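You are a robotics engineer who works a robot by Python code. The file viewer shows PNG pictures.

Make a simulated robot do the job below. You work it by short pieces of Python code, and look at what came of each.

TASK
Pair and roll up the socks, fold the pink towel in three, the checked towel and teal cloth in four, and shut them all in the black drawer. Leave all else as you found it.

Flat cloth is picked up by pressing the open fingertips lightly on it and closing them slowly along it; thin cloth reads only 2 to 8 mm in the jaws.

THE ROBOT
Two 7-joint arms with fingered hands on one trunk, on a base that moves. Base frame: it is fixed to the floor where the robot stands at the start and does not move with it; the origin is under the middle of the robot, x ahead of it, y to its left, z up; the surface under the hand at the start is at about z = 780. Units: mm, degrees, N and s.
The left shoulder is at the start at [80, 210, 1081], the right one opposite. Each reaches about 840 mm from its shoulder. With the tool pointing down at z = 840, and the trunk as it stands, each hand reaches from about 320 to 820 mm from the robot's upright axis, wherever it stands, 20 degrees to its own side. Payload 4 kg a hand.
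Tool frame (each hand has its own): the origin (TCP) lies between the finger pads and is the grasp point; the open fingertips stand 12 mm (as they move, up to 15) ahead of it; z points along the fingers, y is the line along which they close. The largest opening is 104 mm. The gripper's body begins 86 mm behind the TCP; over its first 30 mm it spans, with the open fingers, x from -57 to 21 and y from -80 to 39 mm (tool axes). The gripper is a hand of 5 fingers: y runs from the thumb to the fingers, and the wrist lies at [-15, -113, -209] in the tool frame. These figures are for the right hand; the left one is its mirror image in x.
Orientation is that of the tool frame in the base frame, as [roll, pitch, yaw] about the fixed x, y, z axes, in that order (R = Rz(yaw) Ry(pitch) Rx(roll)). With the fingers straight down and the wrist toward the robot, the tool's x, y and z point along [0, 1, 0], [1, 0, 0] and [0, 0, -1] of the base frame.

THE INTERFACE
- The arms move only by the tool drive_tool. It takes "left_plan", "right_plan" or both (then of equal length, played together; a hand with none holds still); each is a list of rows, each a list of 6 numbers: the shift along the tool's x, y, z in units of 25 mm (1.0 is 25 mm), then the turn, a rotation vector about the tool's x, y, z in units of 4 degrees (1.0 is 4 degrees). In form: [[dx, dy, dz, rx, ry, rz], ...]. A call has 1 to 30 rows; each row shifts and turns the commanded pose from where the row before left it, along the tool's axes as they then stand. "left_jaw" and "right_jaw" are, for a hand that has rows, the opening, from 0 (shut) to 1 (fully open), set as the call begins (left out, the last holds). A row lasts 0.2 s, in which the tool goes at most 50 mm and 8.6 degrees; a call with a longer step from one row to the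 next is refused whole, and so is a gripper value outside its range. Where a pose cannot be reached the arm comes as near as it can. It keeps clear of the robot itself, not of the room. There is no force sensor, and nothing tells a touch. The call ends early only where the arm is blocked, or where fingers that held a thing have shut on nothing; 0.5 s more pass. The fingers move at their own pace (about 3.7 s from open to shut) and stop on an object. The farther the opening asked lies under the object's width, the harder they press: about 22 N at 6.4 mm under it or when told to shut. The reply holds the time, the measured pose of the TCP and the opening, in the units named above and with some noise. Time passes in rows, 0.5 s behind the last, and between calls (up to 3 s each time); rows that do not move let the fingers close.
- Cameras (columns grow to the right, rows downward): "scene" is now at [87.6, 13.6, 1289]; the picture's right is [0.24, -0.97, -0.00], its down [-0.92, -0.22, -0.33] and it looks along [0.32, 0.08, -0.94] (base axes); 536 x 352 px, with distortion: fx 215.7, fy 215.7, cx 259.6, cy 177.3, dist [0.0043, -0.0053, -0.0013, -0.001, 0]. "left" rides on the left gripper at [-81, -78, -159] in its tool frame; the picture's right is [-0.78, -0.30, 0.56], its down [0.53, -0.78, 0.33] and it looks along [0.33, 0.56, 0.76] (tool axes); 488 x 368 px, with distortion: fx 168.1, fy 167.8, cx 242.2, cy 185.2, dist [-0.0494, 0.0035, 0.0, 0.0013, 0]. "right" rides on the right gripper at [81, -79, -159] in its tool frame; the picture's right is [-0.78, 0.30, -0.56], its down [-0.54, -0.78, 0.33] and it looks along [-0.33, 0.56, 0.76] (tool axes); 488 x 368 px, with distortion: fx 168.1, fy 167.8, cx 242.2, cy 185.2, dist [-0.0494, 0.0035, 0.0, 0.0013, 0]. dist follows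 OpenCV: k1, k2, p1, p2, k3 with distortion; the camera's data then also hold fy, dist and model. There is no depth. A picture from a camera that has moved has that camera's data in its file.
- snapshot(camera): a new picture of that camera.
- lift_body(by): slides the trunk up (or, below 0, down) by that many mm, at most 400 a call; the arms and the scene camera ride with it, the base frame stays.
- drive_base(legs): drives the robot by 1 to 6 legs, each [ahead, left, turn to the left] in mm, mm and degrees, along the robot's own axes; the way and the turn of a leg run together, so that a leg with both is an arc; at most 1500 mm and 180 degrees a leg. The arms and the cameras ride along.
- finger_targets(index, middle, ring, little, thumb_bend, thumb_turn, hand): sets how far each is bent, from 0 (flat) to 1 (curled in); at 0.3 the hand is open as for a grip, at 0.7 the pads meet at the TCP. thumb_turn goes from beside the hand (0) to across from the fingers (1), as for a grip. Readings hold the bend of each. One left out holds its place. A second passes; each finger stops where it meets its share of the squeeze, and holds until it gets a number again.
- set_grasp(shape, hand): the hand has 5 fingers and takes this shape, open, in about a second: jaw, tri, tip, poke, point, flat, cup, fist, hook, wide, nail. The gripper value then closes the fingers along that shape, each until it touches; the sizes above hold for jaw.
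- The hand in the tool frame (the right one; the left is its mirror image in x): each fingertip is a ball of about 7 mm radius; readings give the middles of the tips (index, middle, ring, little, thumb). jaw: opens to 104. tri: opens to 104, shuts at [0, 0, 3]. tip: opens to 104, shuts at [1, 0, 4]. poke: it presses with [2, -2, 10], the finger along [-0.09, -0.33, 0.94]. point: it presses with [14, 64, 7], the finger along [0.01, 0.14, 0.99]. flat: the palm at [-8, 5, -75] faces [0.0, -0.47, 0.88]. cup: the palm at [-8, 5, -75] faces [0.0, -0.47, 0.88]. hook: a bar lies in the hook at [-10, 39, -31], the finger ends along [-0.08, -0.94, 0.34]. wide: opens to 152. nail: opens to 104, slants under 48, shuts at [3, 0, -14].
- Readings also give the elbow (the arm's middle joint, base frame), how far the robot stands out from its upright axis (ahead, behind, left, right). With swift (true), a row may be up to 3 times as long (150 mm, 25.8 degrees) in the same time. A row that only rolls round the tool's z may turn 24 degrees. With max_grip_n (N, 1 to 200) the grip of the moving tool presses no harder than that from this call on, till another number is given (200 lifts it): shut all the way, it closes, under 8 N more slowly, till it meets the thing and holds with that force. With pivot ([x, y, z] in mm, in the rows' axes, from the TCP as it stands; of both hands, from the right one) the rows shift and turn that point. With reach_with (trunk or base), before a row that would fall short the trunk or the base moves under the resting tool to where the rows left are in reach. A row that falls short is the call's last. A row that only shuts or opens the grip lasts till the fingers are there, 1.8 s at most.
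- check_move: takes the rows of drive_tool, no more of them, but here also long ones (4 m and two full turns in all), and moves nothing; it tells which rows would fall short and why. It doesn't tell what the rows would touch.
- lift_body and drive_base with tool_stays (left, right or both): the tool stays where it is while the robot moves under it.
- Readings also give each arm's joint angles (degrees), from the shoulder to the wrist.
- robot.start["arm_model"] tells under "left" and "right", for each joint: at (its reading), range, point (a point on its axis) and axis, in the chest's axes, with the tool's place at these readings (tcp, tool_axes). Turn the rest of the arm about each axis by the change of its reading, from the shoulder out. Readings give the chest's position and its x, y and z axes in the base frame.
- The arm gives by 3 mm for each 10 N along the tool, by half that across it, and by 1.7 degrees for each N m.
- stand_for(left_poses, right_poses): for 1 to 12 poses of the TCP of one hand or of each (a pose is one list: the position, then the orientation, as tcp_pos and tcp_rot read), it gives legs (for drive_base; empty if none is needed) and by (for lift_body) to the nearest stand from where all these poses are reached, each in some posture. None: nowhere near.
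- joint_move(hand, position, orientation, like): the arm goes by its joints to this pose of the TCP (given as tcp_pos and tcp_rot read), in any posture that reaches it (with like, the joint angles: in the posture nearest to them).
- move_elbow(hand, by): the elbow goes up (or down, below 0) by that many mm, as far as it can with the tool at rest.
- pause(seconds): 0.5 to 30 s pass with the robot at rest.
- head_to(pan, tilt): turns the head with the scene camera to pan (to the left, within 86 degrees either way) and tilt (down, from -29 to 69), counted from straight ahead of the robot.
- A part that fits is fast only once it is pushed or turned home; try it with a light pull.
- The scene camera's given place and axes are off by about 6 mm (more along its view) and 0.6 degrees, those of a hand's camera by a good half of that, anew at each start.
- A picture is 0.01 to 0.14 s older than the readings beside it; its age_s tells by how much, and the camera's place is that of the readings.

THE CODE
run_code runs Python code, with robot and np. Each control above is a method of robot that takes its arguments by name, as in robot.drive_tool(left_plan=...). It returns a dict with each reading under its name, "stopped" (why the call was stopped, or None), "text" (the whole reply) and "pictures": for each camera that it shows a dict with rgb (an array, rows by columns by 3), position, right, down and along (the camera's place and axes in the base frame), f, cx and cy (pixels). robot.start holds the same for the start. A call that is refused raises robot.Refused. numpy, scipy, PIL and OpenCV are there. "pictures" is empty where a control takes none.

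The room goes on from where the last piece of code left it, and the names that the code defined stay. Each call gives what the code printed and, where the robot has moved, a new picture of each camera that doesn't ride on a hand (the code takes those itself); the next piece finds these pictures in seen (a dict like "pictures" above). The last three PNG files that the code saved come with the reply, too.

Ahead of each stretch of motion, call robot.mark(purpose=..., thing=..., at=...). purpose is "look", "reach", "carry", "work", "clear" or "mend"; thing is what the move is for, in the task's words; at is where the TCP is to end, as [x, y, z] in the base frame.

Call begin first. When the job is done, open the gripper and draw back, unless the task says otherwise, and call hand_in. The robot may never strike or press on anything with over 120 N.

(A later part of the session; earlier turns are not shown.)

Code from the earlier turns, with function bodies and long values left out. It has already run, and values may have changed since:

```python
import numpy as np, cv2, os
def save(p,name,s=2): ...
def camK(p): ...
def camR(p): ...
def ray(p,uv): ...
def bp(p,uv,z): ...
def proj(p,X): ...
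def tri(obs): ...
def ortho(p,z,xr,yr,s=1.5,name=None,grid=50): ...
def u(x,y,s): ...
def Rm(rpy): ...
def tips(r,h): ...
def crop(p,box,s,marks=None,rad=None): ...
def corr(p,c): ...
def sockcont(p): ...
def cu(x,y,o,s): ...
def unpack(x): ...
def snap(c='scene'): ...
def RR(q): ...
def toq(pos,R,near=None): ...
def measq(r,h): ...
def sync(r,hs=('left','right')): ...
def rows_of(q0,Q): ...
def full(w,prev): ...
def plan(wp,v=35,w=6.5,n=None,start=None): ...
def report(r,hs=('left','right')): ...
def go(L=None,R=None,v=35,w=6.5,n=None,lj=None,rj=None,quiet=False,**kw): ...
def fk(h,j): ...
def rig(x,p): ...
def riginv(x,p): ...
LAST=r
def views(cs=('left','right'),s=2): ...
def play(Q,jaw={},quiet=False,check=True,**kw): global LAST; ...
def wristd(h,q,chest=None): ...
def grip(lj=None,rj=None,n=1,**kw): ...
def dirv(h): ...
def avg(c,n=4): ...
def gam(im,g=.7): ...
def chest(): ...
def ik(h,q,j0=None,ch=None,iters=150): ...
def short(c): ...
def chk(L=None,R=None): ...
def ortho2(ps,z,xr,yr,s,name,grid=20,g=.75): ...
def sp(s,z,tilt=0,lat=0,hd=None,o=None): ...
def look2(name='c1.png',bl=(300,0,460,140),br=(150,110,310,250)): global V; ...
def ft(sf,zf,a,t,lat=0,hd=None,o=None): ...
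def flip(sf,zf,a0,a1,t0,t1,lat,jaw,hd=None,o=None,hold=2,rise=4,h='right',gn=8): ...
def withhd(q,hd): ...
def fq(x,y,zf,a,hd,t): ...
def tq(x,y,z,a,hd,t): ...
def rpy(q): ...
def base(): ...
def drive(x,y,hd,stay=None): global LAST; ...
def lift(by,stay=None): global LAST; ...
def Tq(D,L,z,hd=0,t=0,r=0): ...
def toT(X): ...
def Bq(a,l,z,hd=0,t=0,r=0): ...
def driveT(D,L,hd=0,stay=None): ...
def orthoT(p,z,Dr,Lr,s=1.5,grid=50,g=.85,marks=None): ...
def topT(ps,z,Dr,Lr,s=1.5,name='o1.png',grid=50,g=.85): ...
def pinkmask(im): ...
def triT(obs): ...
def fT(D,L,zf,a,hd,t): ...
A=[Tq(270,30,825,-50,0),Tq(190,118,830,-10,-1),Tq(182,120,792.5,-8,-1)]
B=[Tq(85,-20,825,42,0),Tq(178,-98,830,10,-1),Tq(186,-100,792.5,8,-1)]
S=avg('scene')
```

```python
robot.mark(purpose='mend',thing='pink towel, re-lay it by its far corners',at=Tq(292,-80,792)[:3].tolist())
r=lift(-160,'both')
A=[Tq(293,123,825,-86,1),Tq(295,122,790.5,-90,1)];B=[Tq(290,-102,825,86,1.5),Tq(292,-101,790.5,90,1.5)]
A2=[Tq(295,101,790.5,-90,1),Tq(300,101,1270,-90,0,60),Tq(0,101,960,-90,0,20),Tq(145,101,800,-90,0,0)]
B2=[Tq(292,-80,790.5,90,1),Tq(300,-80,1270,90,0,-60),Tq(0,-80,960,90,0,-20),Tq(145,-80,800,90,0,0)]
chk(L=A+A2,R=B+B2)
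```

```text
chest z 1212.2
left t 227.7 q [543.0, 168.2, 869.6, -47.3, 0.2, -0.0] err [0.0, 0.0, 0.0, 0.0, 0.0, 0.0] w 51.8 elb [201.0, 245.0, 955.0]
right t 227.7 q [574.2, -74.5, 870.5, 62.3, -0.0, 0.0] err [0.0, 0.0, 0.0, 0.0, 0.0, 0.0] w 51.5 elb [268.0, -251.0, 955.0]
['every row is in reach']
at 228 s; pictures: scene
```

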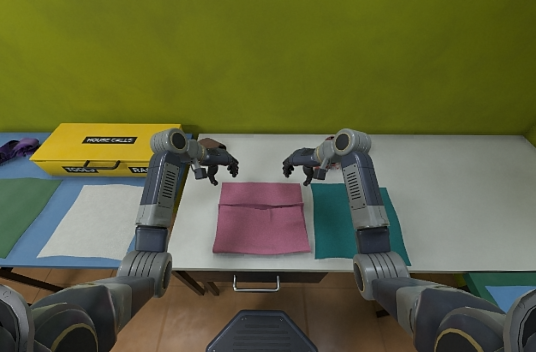

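```python
r=go(L=A,R=B,v=[20,11],lj=.41,rj=.41)
look2(bl=(190,130,350,290),br=(140,130,300,290),name='c0.png')
r=go(L=Tq(295,101,790.5,-90,1),R=Tq(292,-80,790.5,90,1.5),n=7,lj=0,rj=0,max_grip_n=8,quiet=True)
r=grip(0,0); print(r['left_fingertips'][4],r['right_fingertips'][4])
look2(bl=(190,130,350,290),br=(140,130,300,290))
```

```text
left t 230.0 q [568.1, 159.4, 793.6, -82.7, 1.1, 0.0] err [-0.5, -0.1, 3.1, -0.2, 0.1, 0.0] w 43.2 elb [267.0, 252.0, 1009.0]
right t 230.0 q [594.5, -62.1, 794.1, 97.7, 1.4, -0.3] err [-0.2, -0.1, 3.6, 0.2, -0.1, -0.3] w 43.6 elb [329.0, -241.0, 1004.0]
left t 232.8 q [572.0, 138.0, 794.1, -82.7, 1.1, 0.1] err [0.7, -0.6, 3.6, -0.2, 0.1, 0.1] w 0.0 elb [270.0, 243.0, 1008.0]
right t 232.8 q [592.8, -41.2, 795.0, 97.7, 1.4, -0.4] err [0.9, 0.0, 4.5, 0.2, -0.1, -0.4] w 0.0 elb [330.0, -232.0, 1005.0]
[0.7, -13.7, 4.7] [0.6, -14.6, 4.8]
at 233 s; pictures: scene, c0.png, c1.png
```

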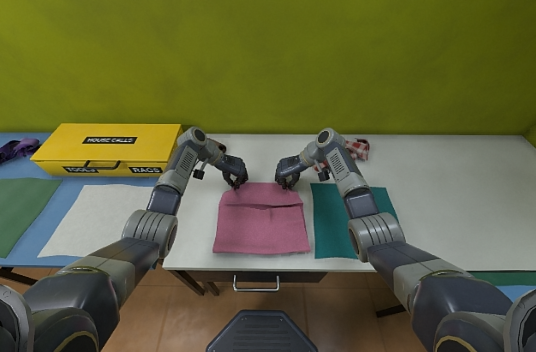

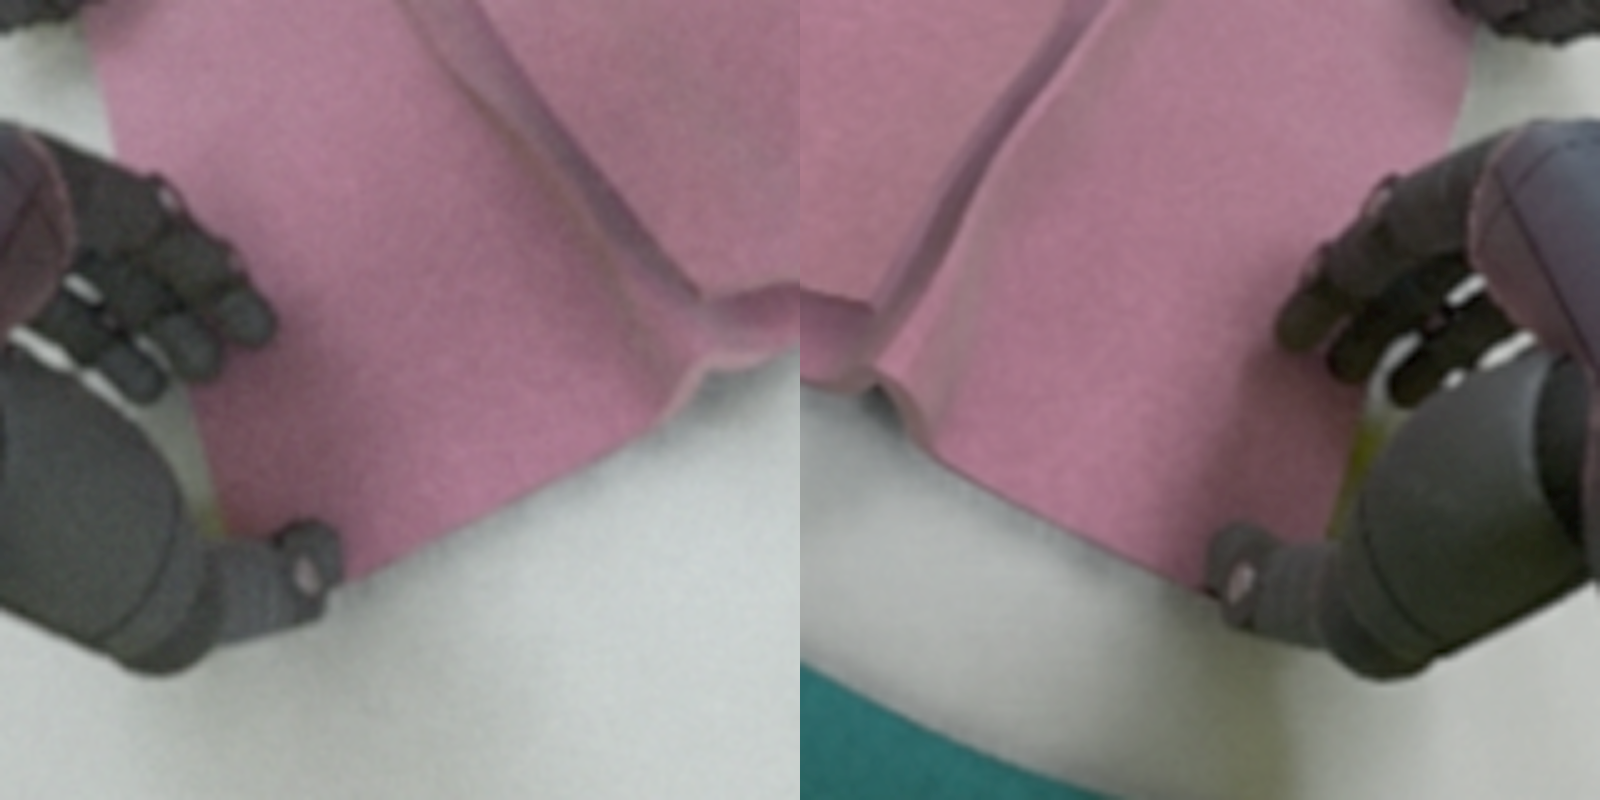

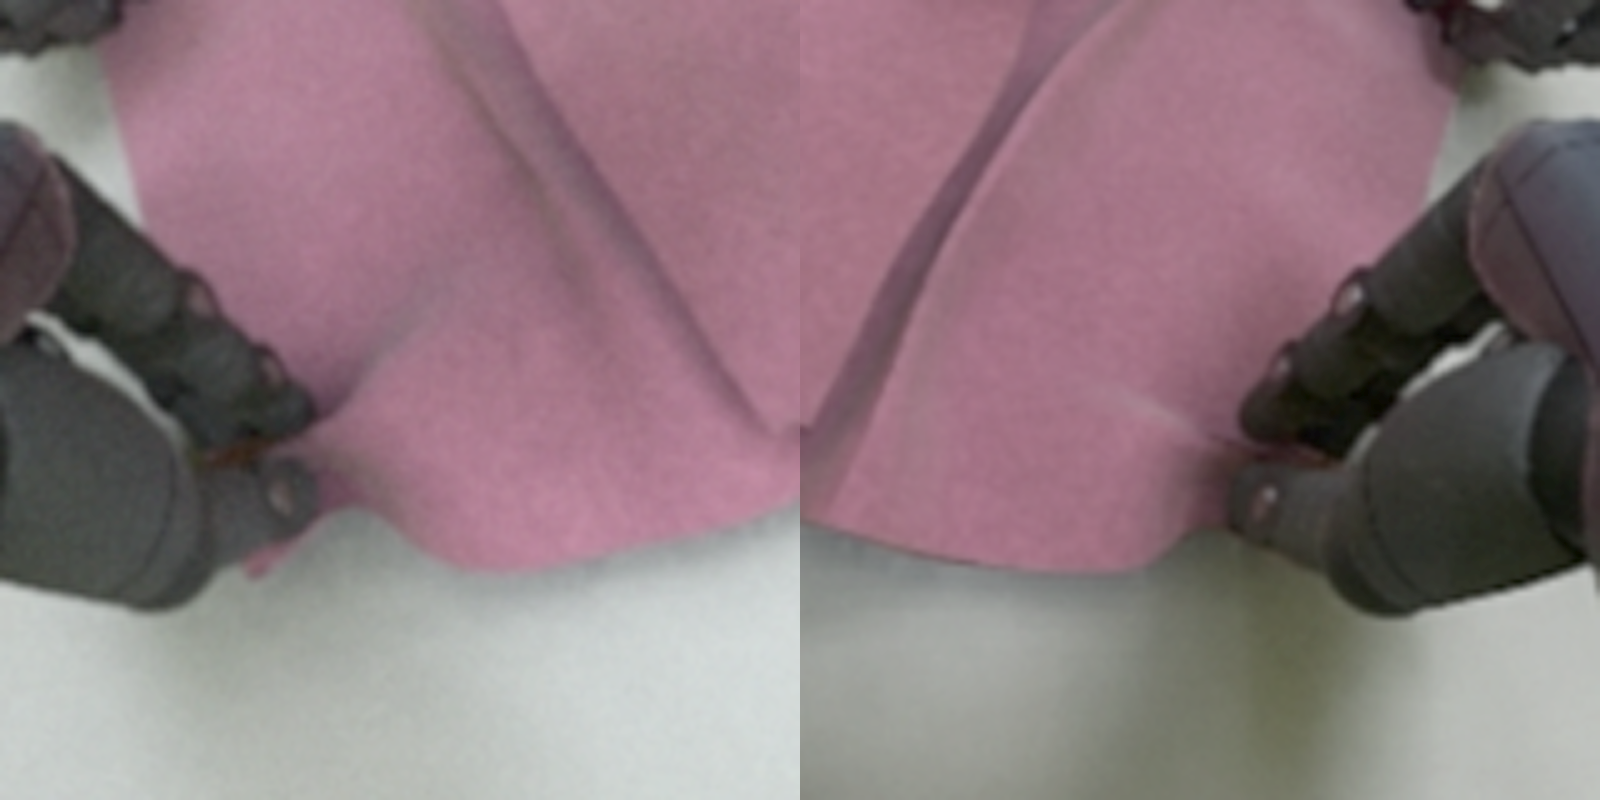

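```python
W_=[(293,815,3),(280,920,25),(290,1100,45),(345,1268,58)]
A=[Tq(D,101,z,-90,0,ro) for D,z,ro in W_]; B=[Tq(D,-80,z,90,0,-ro) for D,z,ro in W_]
if chk(L=A,R=B):
    r=go(L=A,R=B,v=[10,25,30,25],lj=0,rj=0,max_grip_n=12); print(r['left_fingertips'][4],r['right_fingertips'][4])
    V=views(s=1.7); S=avg('scene'); save(S,'s.png',2.5)
```

```text
['every row is in reach']
left t 238.0 q [620.2, 144.0, 1267.2, -82.6, -0.1, 58.1] err [-0.7, -1.2, -0.8, -0.1, -0.1, 0.1] w 0.0 elb [327.0, 273.0, 1114.0]
right t 238.0 q [644.2, -34.1, 1267.5, 97.6, 0.1, -58.0] err [-0.3, 0.2, -0.5, 0.1, 0.1, -0.0] w 0.0 elb [397.0, -244.0, 1115.0]
[0.6, -13.1, 4.9] [0.8, -13.6, 2.8]
at 241 s; pictures: scene, hands.png, s.png
```

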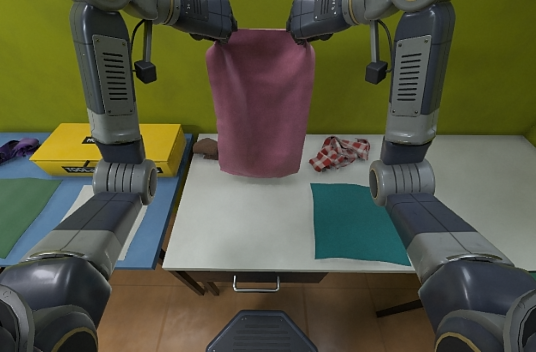

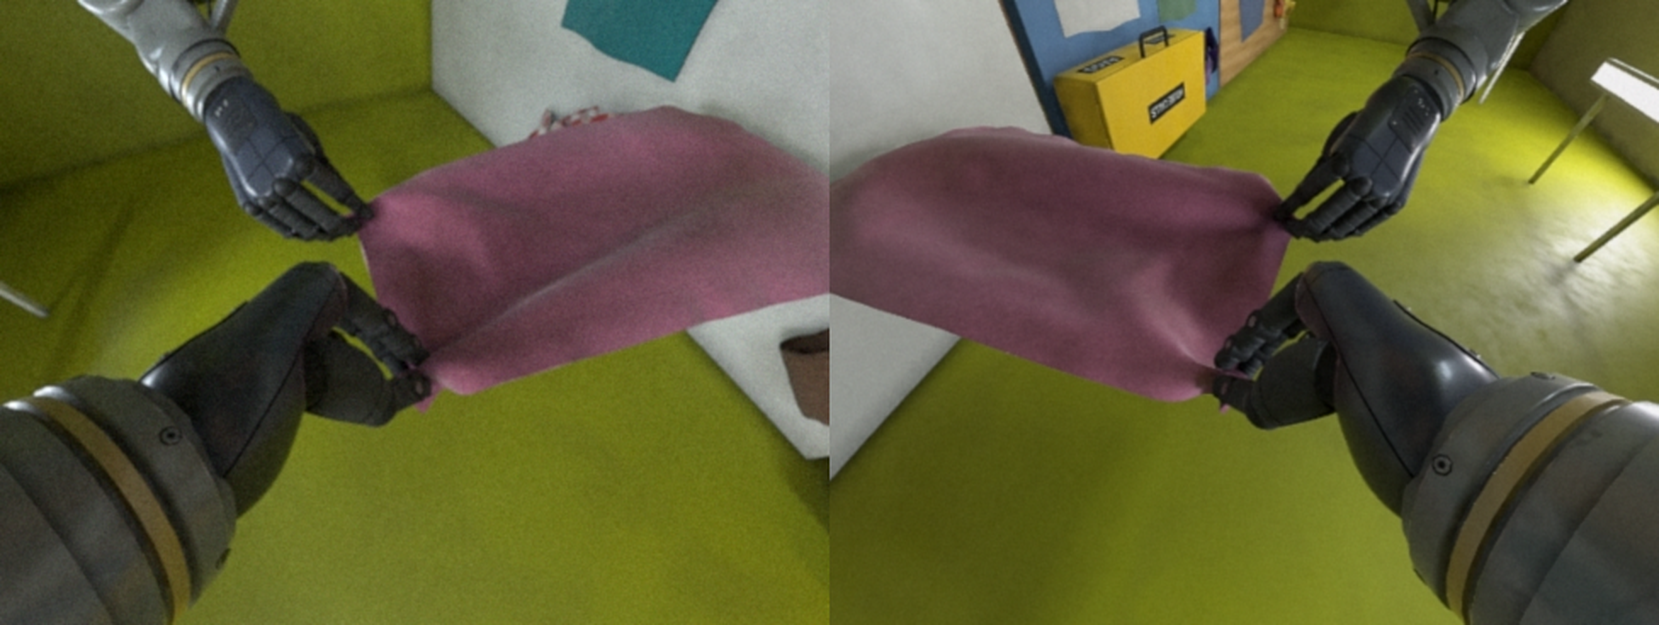

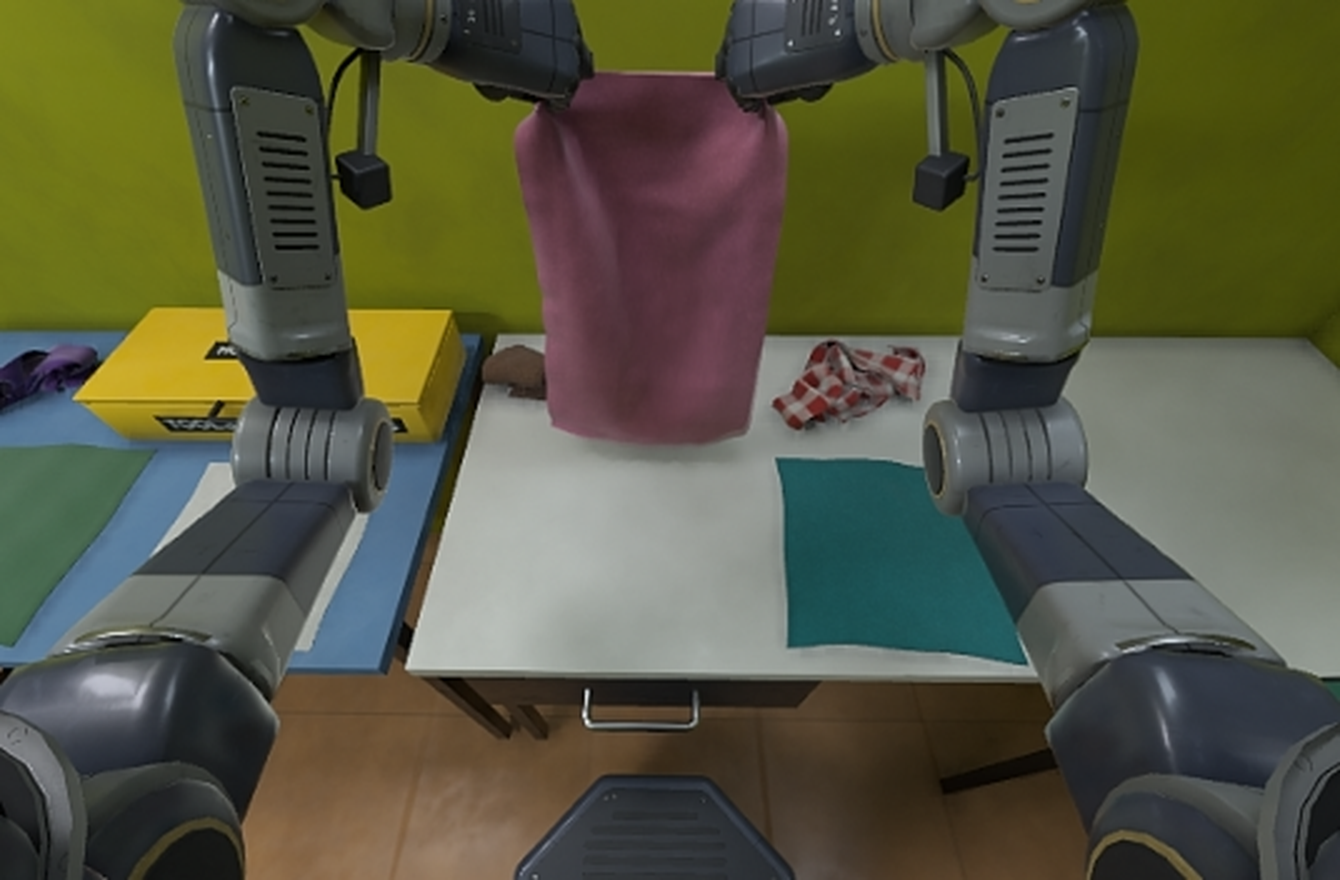

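```python
robot.mark(purpose='work',thing='fold the pink towel in three',at=Tq(145,-80,802)[:3].tolist())
W_=[(392,1255,58),(378,1228,56),(325,1185,52),(180,1075,42),(60,1015,32),(0,995,26)]
A=[Tq(D,101,z,-90,0,ro) for D,z,ro in W_]; B=[Tq(D,-80,z,90,0,-ro) for D,z,ro in W_]
if chk(L=A,R=B):
    r=go(L=A,R=B,v=[14,14,20,28,26,16]); print(r['left_fingertips'][4],r['right_fingertips'][4])
    V=views(s=1.7); S=avg('scene'); topT([S],783,(-20,450),(-220,310),1.7)
```

```text
["left hand would fall short: row 6 (row 6: the arm would meet the robot's body; short by 29.0 mm and 3.0 degrees; the last pose is in reach with the tr", "right hand would fall short: row 6 (row 6: the arm would meet the robot's body; short by 28.0 mm and 3.0 degrees; the last pose is in reach with the t"]
at 242 s; pictures: scene
```

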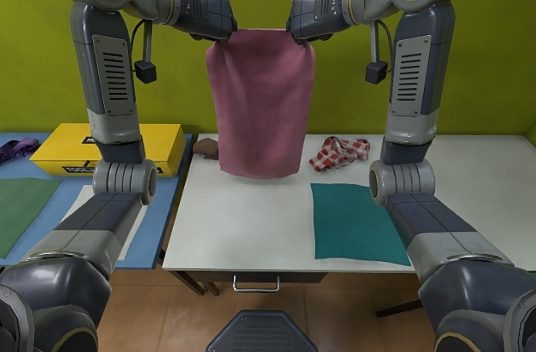

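```python
W_=[(392,1255,58),(378,1228,56),(325,1185,50),(180,1075,34),(60,1008,16),(0,985,4)]
A=[Tq(D,101,z,-90,0,ro) for D,z,ro in W_]; B=[Tq(D,-80,z,90,0,-ro) for D,z,ro in W_]
if chk(L=A,R=B):
    r=go(L=A,R=B,v=[14,14,20,28,26,16]); print(r['left_fingertips'][4],r['right_fingertips'][4])
    V=views(s=1.7); S=avg('scene'); topT([S],783,(-20,450),(-220,310),1.7)
```

```text
['every row is in reach']
left t 247.8 q [277.6, 100.5, 985.5, -82.7, 0.0, 4.0] err [-1.2, 0.4, 0.5, -0.2, 0.0, 0.0] w 0.0 elb [119.0, 373.0, 985.0]
right t 247.8 q [302.2, -81.0, 983.9, 97.7, 0.1, -4.1] err [-0.2, -1.7, -1.1, 0.2, 0.1, -0.1] w 0.0 elb [231.0, -394.0, 986.0]
[0.6, -13.1, 4.9] [0.8, -13.6, 2.8]
at 249 s; pictures: scene, hands.png, o1.png
```

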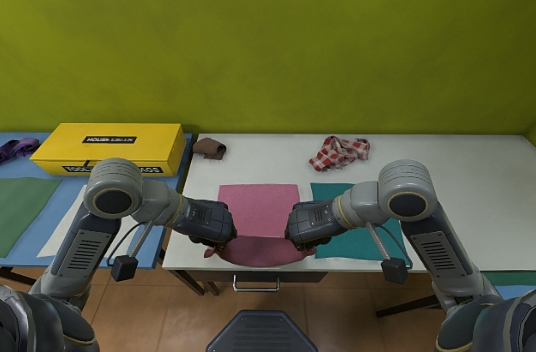

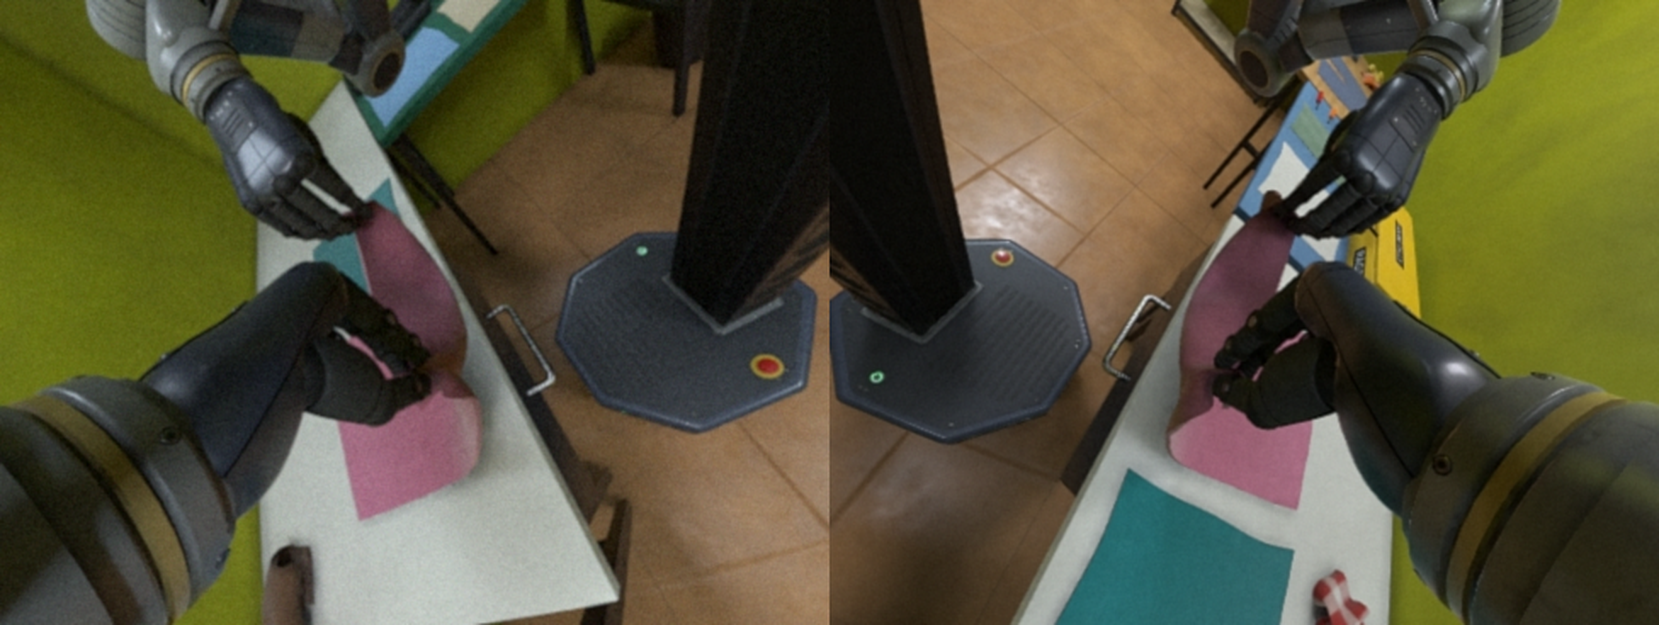

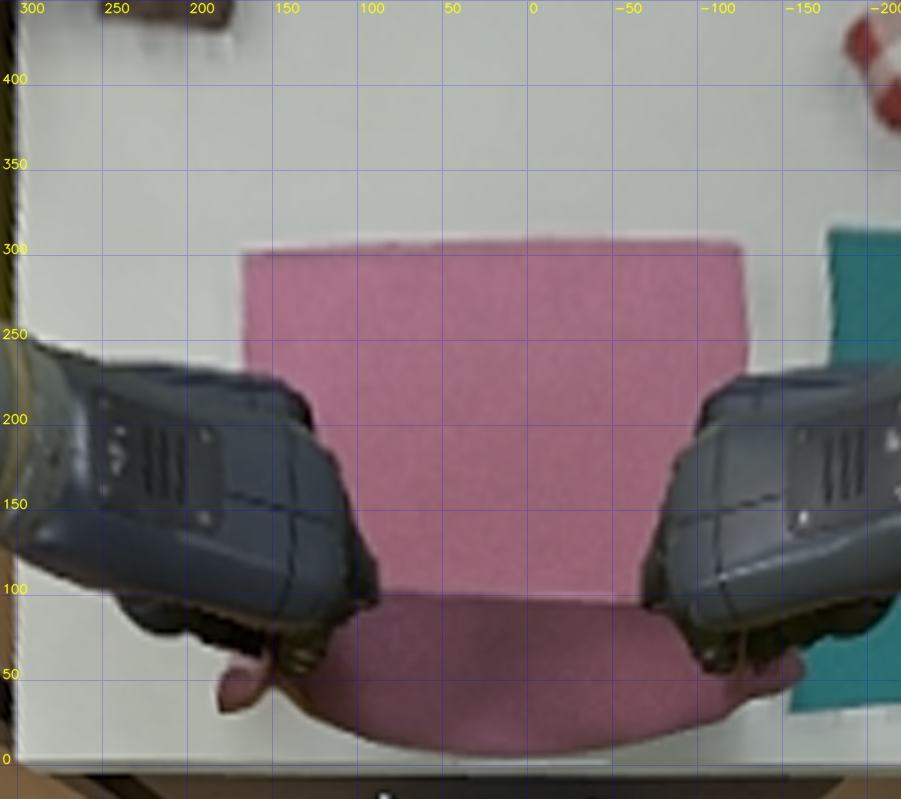

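```python
W_=[(0,940,2),(28,903,0),(72,874,0),(108,842,0),(131,812,0),(132,802,0)]
A=[Tq(D-2,103+4*i/5,z,-89,0,ro) for i,(D,z,ro) in enumerate(W_)]; B=[Tq(D+2,-78+4*i/5,z,91,0,-ro) for i,(D,z,ro) in enumerate(W_)]
if chk(L=A,R=B):
    r=go(L=A,R=B,v=[18,18,18,16,12,8]); print(r['left_fingertips'][4],r['right_fingertips'][4])
    V=views(s=1.7); S=avg('scene'); topT([S],788,(-40,450),(-220,310),1.7)
```

```text
['every row is in reach']
left t 252.3 q [405.5, 123.1, 802.0, -81.9, -0.1, 0.0] err [-1.4, 0.0, 0.0, -0.4, -0.1, 0.0] w 0.0 elb [124.0, 340.0, 963.0]
right t 252.3 q [433.8, -57.4, 801.4, 98.7, -0.1, 0.0] err [-0.7, -1.5, -0.6, 0.2, -0.1, 0.0] w 0.0 elb [236.0, -358.0, 967.0]
[0.1, -11.8, 3.6] [0.8, -13.6, 2.8]
at 252 s; pictures: scene, hands.png, o1.png
```

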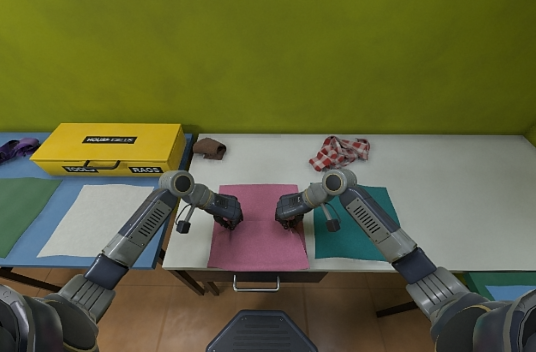

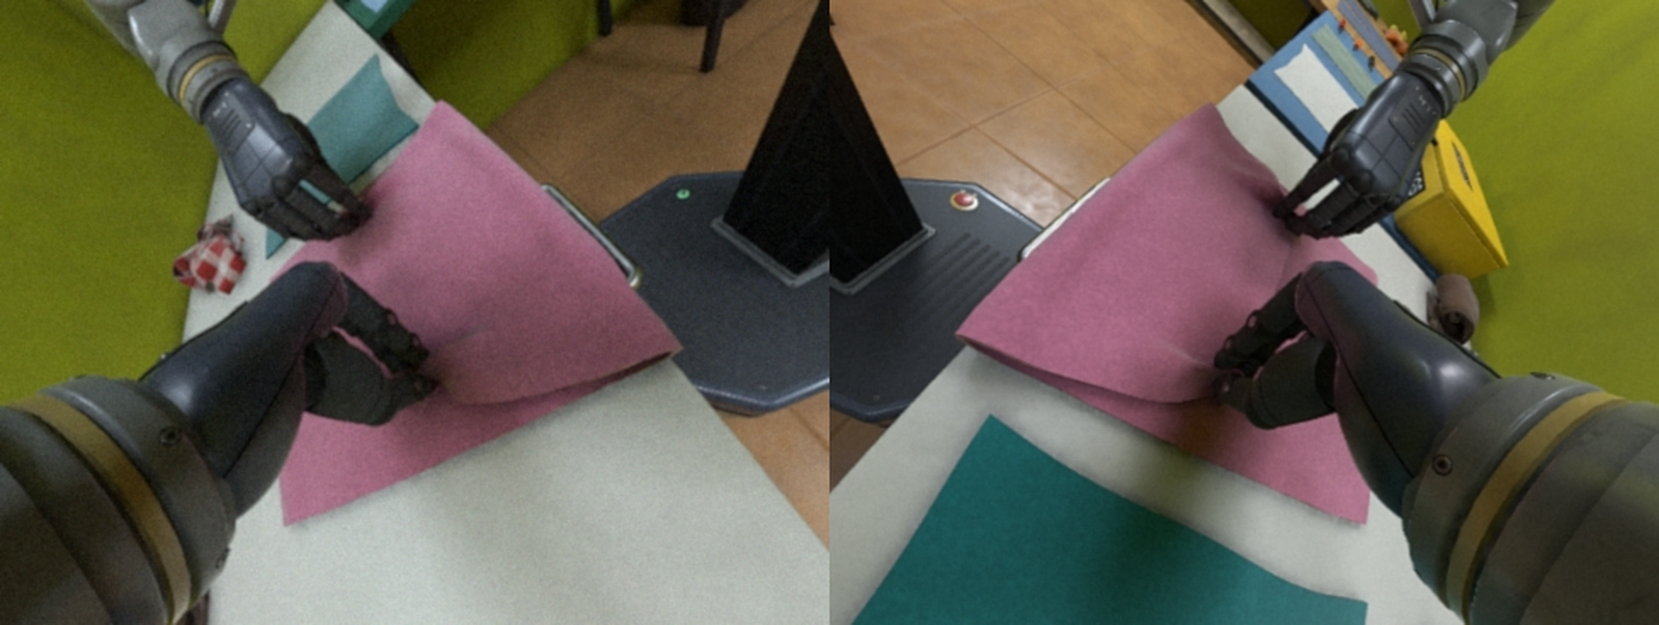

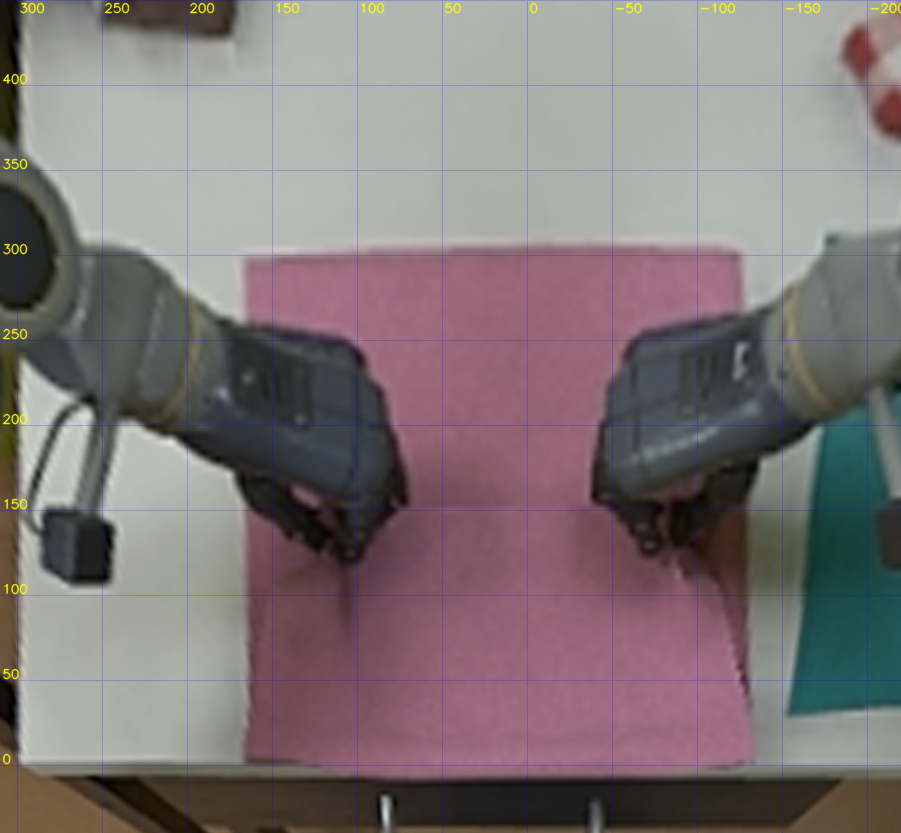

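```python
r=go(L=Tq(130,107,797,-89,1),R=Tq(134,-74,797,91,1),n=1,quiet=True)
r=go(L=Tq(131,130,797,-89,1),R=Tq(135,-97,797,91,1),n=8,lj=.43,rj=.43)
r=go(L=[Tq(132,131,820,-89,1),Tq(255,135,850,-89,1)],R=[Tq(136,-98,820,91,1),Tq(259,-100,850,91,1)],v=[12,28])
V=views(s=1.7); S=avg('scene'); topT([S],786,(-40,450),(-220,310),1.7)
```

```text
left t 255.2 q [403.7, 146.5, 797.6, -81.5, 0.9, -0.1] err [-1.2, 0.5, 0.6, 0.0, -0.1, -0.1] w 43.2 elb [113.0, 342.0, 962.0]
right t 255.2 q [438.4, -79.6, 797.4, 98.6, 1.0, 0.0] err [-0.1, -1.1, 0.4, 0.1, 0.0, 0.0] w 33.3 elb [225.0, -365.0, 965.0]
left t 257.8 q [527.1, 168.0, 848.9, -81.5, 0.7, -0.1] err [-0.1, 0.9, -1.1, 0.0, -0.3, -0.1] w 42.6 elb [230.0, 351.0, 1030.0]
right t 257.8 q [562.5, -67.0, 848.7, 98.6, 0.9, 0.0] err [0.7, -1.7, -1.3, 0.1, -0.1, 0.0] w 44.6 elb [333.9, -333.0, 1034.0]
at 258 s; pictures: scene, hands.png, o1.png
```

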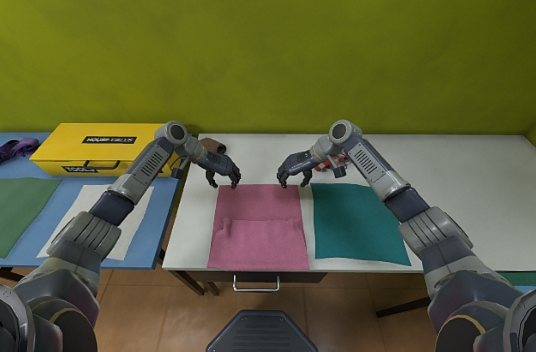

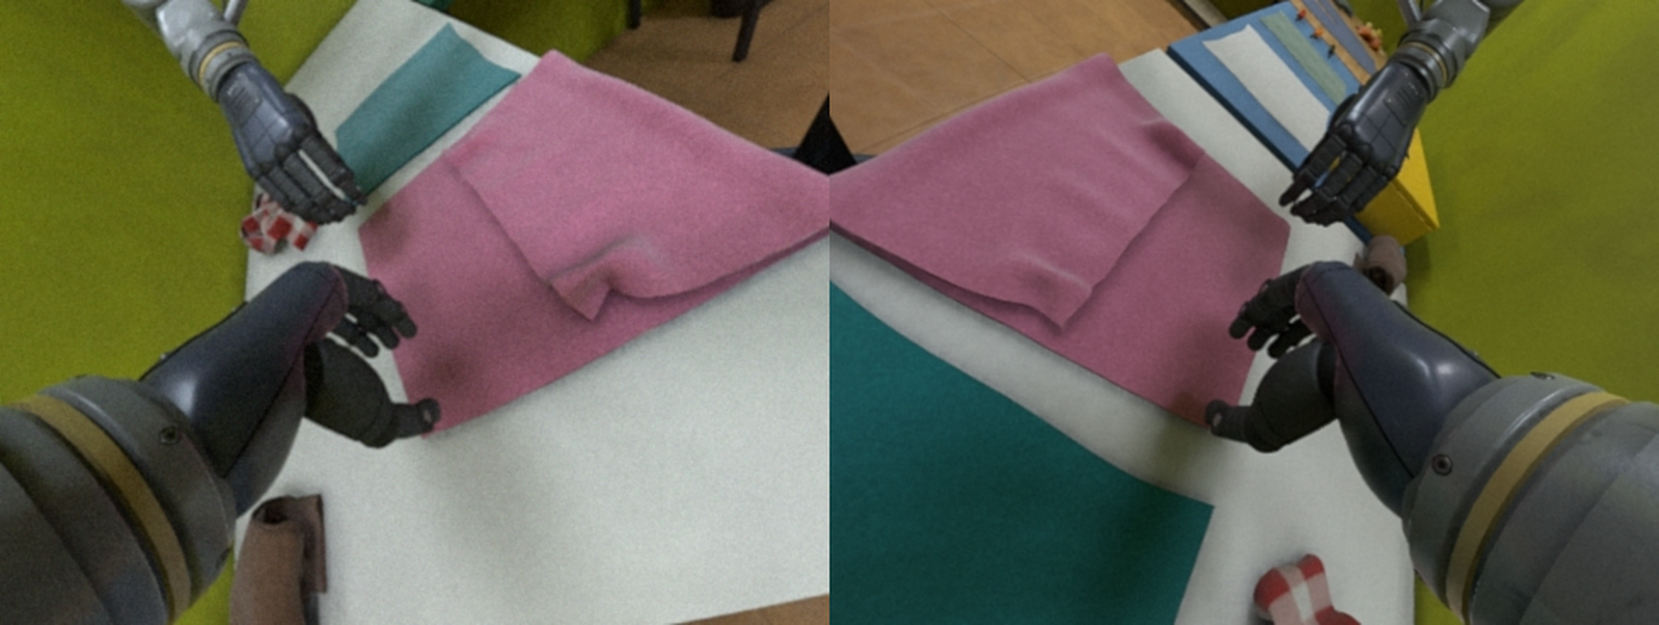

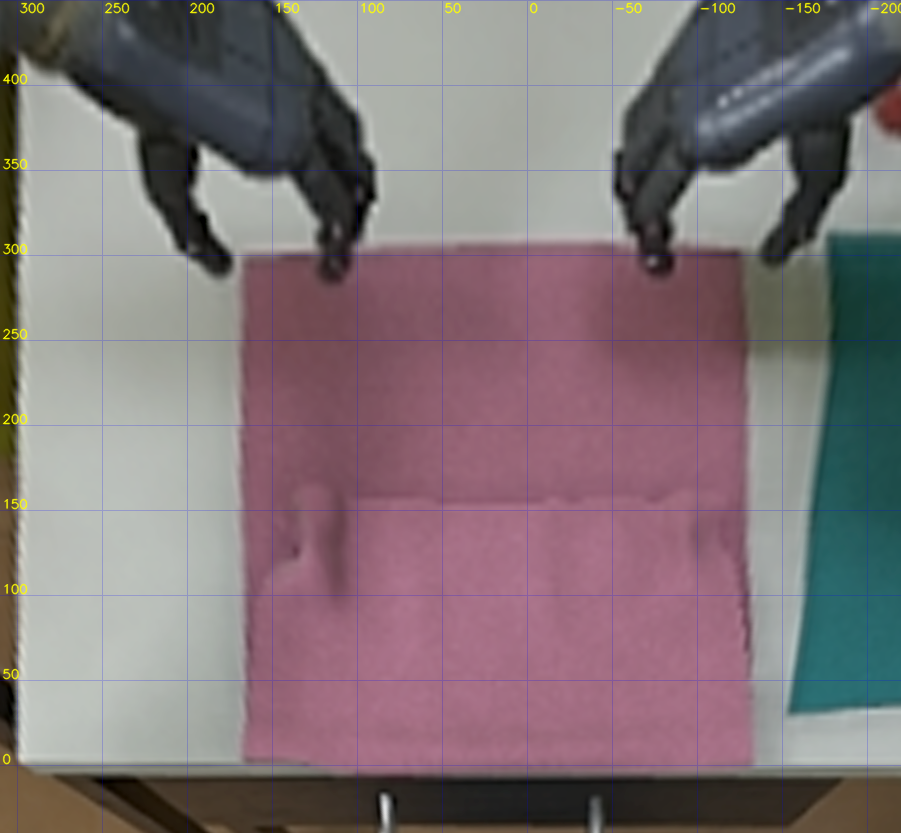

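```python
def pinch(Ls,Rs,span=56,z=790.5,hl=-90,hr=90,pre=None,tl=1,tr=1.5,zl=None,zr=None):
    j=(span-14)/104; mv=(span-14)/2
    zl=zl or z; zr=zr or z
    A=[Tq(*Ls,zl+28,hl,tl),Tq(*Ls,zl,hl,tl)];B=[Tq(*Rs,zr+28,hr,tr),Tq(*Rs,zr,hr,tr)]
    r=go(L=A,R=B,v=[25,11],lj=j,rj=j)
    le=np.array(Ls)+mv*dirv(hl); re=np.array(Rs)+mv*dirv(hr)
    r=go(L=Tq(*le,zl,hl,tl),R=Tq(*re,zr,hr,tr),n=int(round(mv/3)),lj=0,rj=0,max_grip_n=8,quiet=True)
    r=grip(0,0,quiet=True); print('thumbs',r['left_fingertips'][4],r['right_fingertips'][4],le,re)
    return min(-r['left_fingertips'][4][1],-r['right_fingertips'][4][1])
W_=[(278,812,4),(248,868,25),(180,905,48),(110,890,64),(62,852,74),(36,822,78)]
A=[Tq(D-2,110,z,-90,0,ro) for D,z,ro in W_]; B=[Tq(D+2,-69,z,90,0,-ro) for D,z,ro in W_]
if chk(L=[Tq(281,131,790,-90)]+A,R=[Tq(285,-90,790,90)]+B):
    robot.mark(purpose='reach',thing='pink towel, far corners',at=Tq(285,-90,792)[:3].tolist())
    if pinch((281,131),(285,-90))>7:
        robot.mark(purpose='work',thing='fold the pink towel in three',at=B[-1][:3].tolist())
        r=go(L=A,R=B,v=[10,18,20,20,16,12],lj=0,rj=0,max_grip_n=12); print(r['left_fingertips'][4],r['right_fingertips'][4])
    V=views(s=1.7); S=avg('scene'); topT([S],792,(-40,350),(-220,310),1.7)
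```

```text
['left hand would fall short: row 6, 7 (row 6: joint 7 at its end (1 is at the shoulder); short by 15.0 mm and 2.0 degrees; another posture of the arm r']
at 258 s; pictures: scene
```

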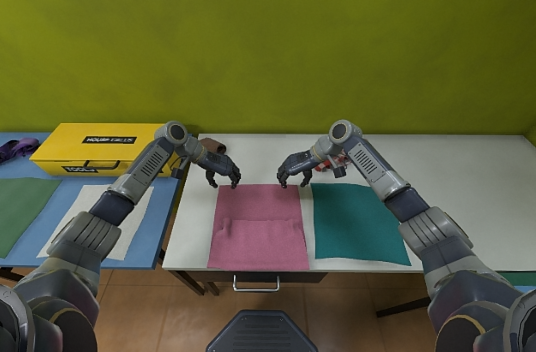

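```python
print(LAST['left_joint angles'],LAST['right_joint angles'])
good=None
for rm in (70,66,62,58,54):
    W_=[(278,812,4),(248,868,25),(180,905,45),(110,890,min(58,rm)),(62,852,rm),(36,820,rm)]
    A=[Tq(D-2,110,z,-90,0,ro) for D,z,ro in W_]; B=[Tq(D+2,-69,z,90,0,-ro) for D,z,ro in W_]
    print(rm)
    if chk(L=[Tq(281,131,790,-90)]+A+[Tq(10,128,822,-90,0,rm)],R=[Tq(285,-90,790,90)]+B+[Tq(14,-88,822,90,0,-rm)]): good=rm; break
if good:
    robot.mark(purpose='reach',thing='pink towel, far corners',at=Tq(285,-90,792)[:3].tolist())
    if pinch((281,131),(285,-90))>7:
        robot.mark(purpose='work',thing='fold the pink towel in three',at=B[-1][:3].tolist())
        r=go(L=A,R=B,v=[10,18,20,20,16,12],lj=0,rj=0,max_grip_n=12); print(r['left_fingertips'][4],r['right_fingertips'][4])
    V=views(s=1.7); S=avg('scene'); topT([S],792,(-40,350),(-220,310),1.7)
```

```text
[32.4, 54.8, -61.8, 60.2, 82.1, -80.9, -73.6] [27.7, 55.6, -61.3, 57.8, 82.5, -79.8, -73.6]
70
['every row is in reach']
left t 259.3 q [553.6, 166.8, 794.0, -82.4, 0.8, 0.1] err [0.1, 0.2, 3.5, 0.1, -0.2, 0.1] w 41.6 elb [254.9, 322.0, 1032.0]
right t 259.3 q [587.3, -53.2, 794.0, 97.7, 1.5, -0.4] err [1.0, -1.2, 3.5, 0.2, -0.0, -0.4] w 42.9 elb [347.1, -300.0, 1035.0]
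thumbs [-1.1, -15.6, 4.2] [-0.3, -15.8, 3.1] [281. 110.] [285. -69.]
left t 271.9 q [311.3, 114.4, 820.2, -82.9, -0.1, 69.7] err [-0.1, 0.9, 0.2, -0.4, -0.1, -0.3] w 0.0 elb [-82.0, 391.0, 1045.0]
right t 271.9 q [339.1, -65.8, 819.9, 97.5, 0.1, -70.0] err [0.4, -2.4, -0.1, -0.0, 0.1, -0.0] w 0.0 elb [12.0, -439.0, 1016.0]
[0.8, -13.3, 4.6] [-0.8, -15.1, 3.1]
at 272 s; pictures: scene, hands.png, o1.png
```

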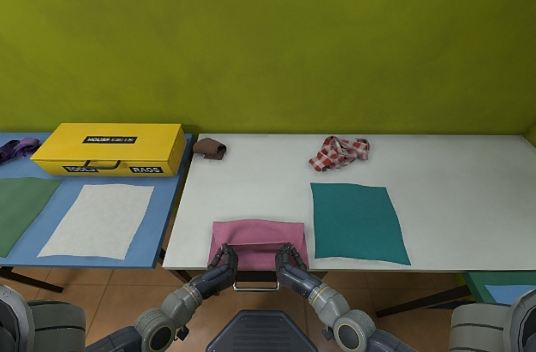

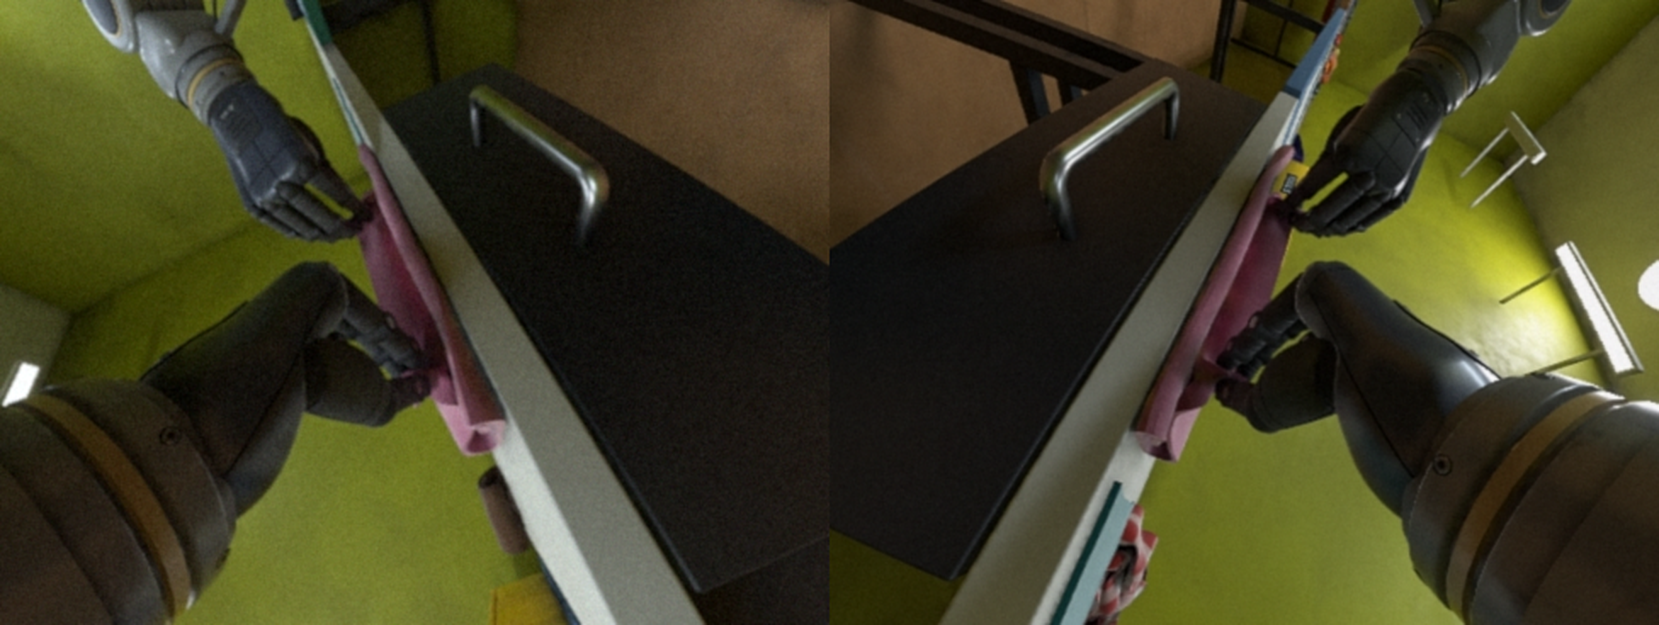

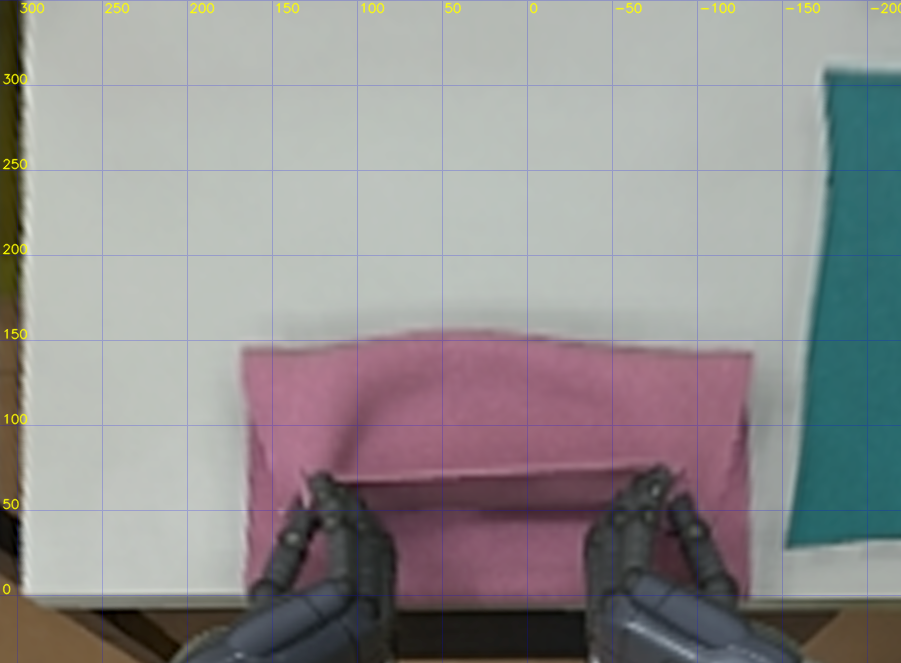

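```python
robot.mark(purpose='clear',thing='pink towel',at=Tq(10,-100,900)[:3].tolist())
VD=dict(V)
r=go(L=Tq(33,120,820,-90,0,70),R=Tq(37,-79,820,90,0,-70),n=5,lj=.3,rj=.3,quiet=True)
A=[Tq(8,124,826,-90,0,66),Tq(15,135,890,-70,0,30)];B=[Tq(12,-83,826,90,0,-66),Tq(15,-100,890,70,0,-30)]
r=go(L=A,R=B,v=[10,22])
V=views(s=1.7); S=avg('scene'); topT([S],792,(-40,350),(-220,310),1.7)
```

```text
left t 276.6 q [288.4, 136.8, 890.5, -62.6, -0.4, 30.1] err [-0.9, 1.0, 0.5, -0.1, -0.4, 0.1] w 30.7 elb [-125.0, 182.0, 972.0]
right t 276.6 q [320.0, -99.8, 890.3, 77.7, 0.1, -30.2] err [0.1, -2.6, 0.3, 0.2, 0.1, -0.2] w 31.4 elb [-74.0, -229.0, 975.0]
at 277 s; pictures: scene, hands.png, o1.png
```

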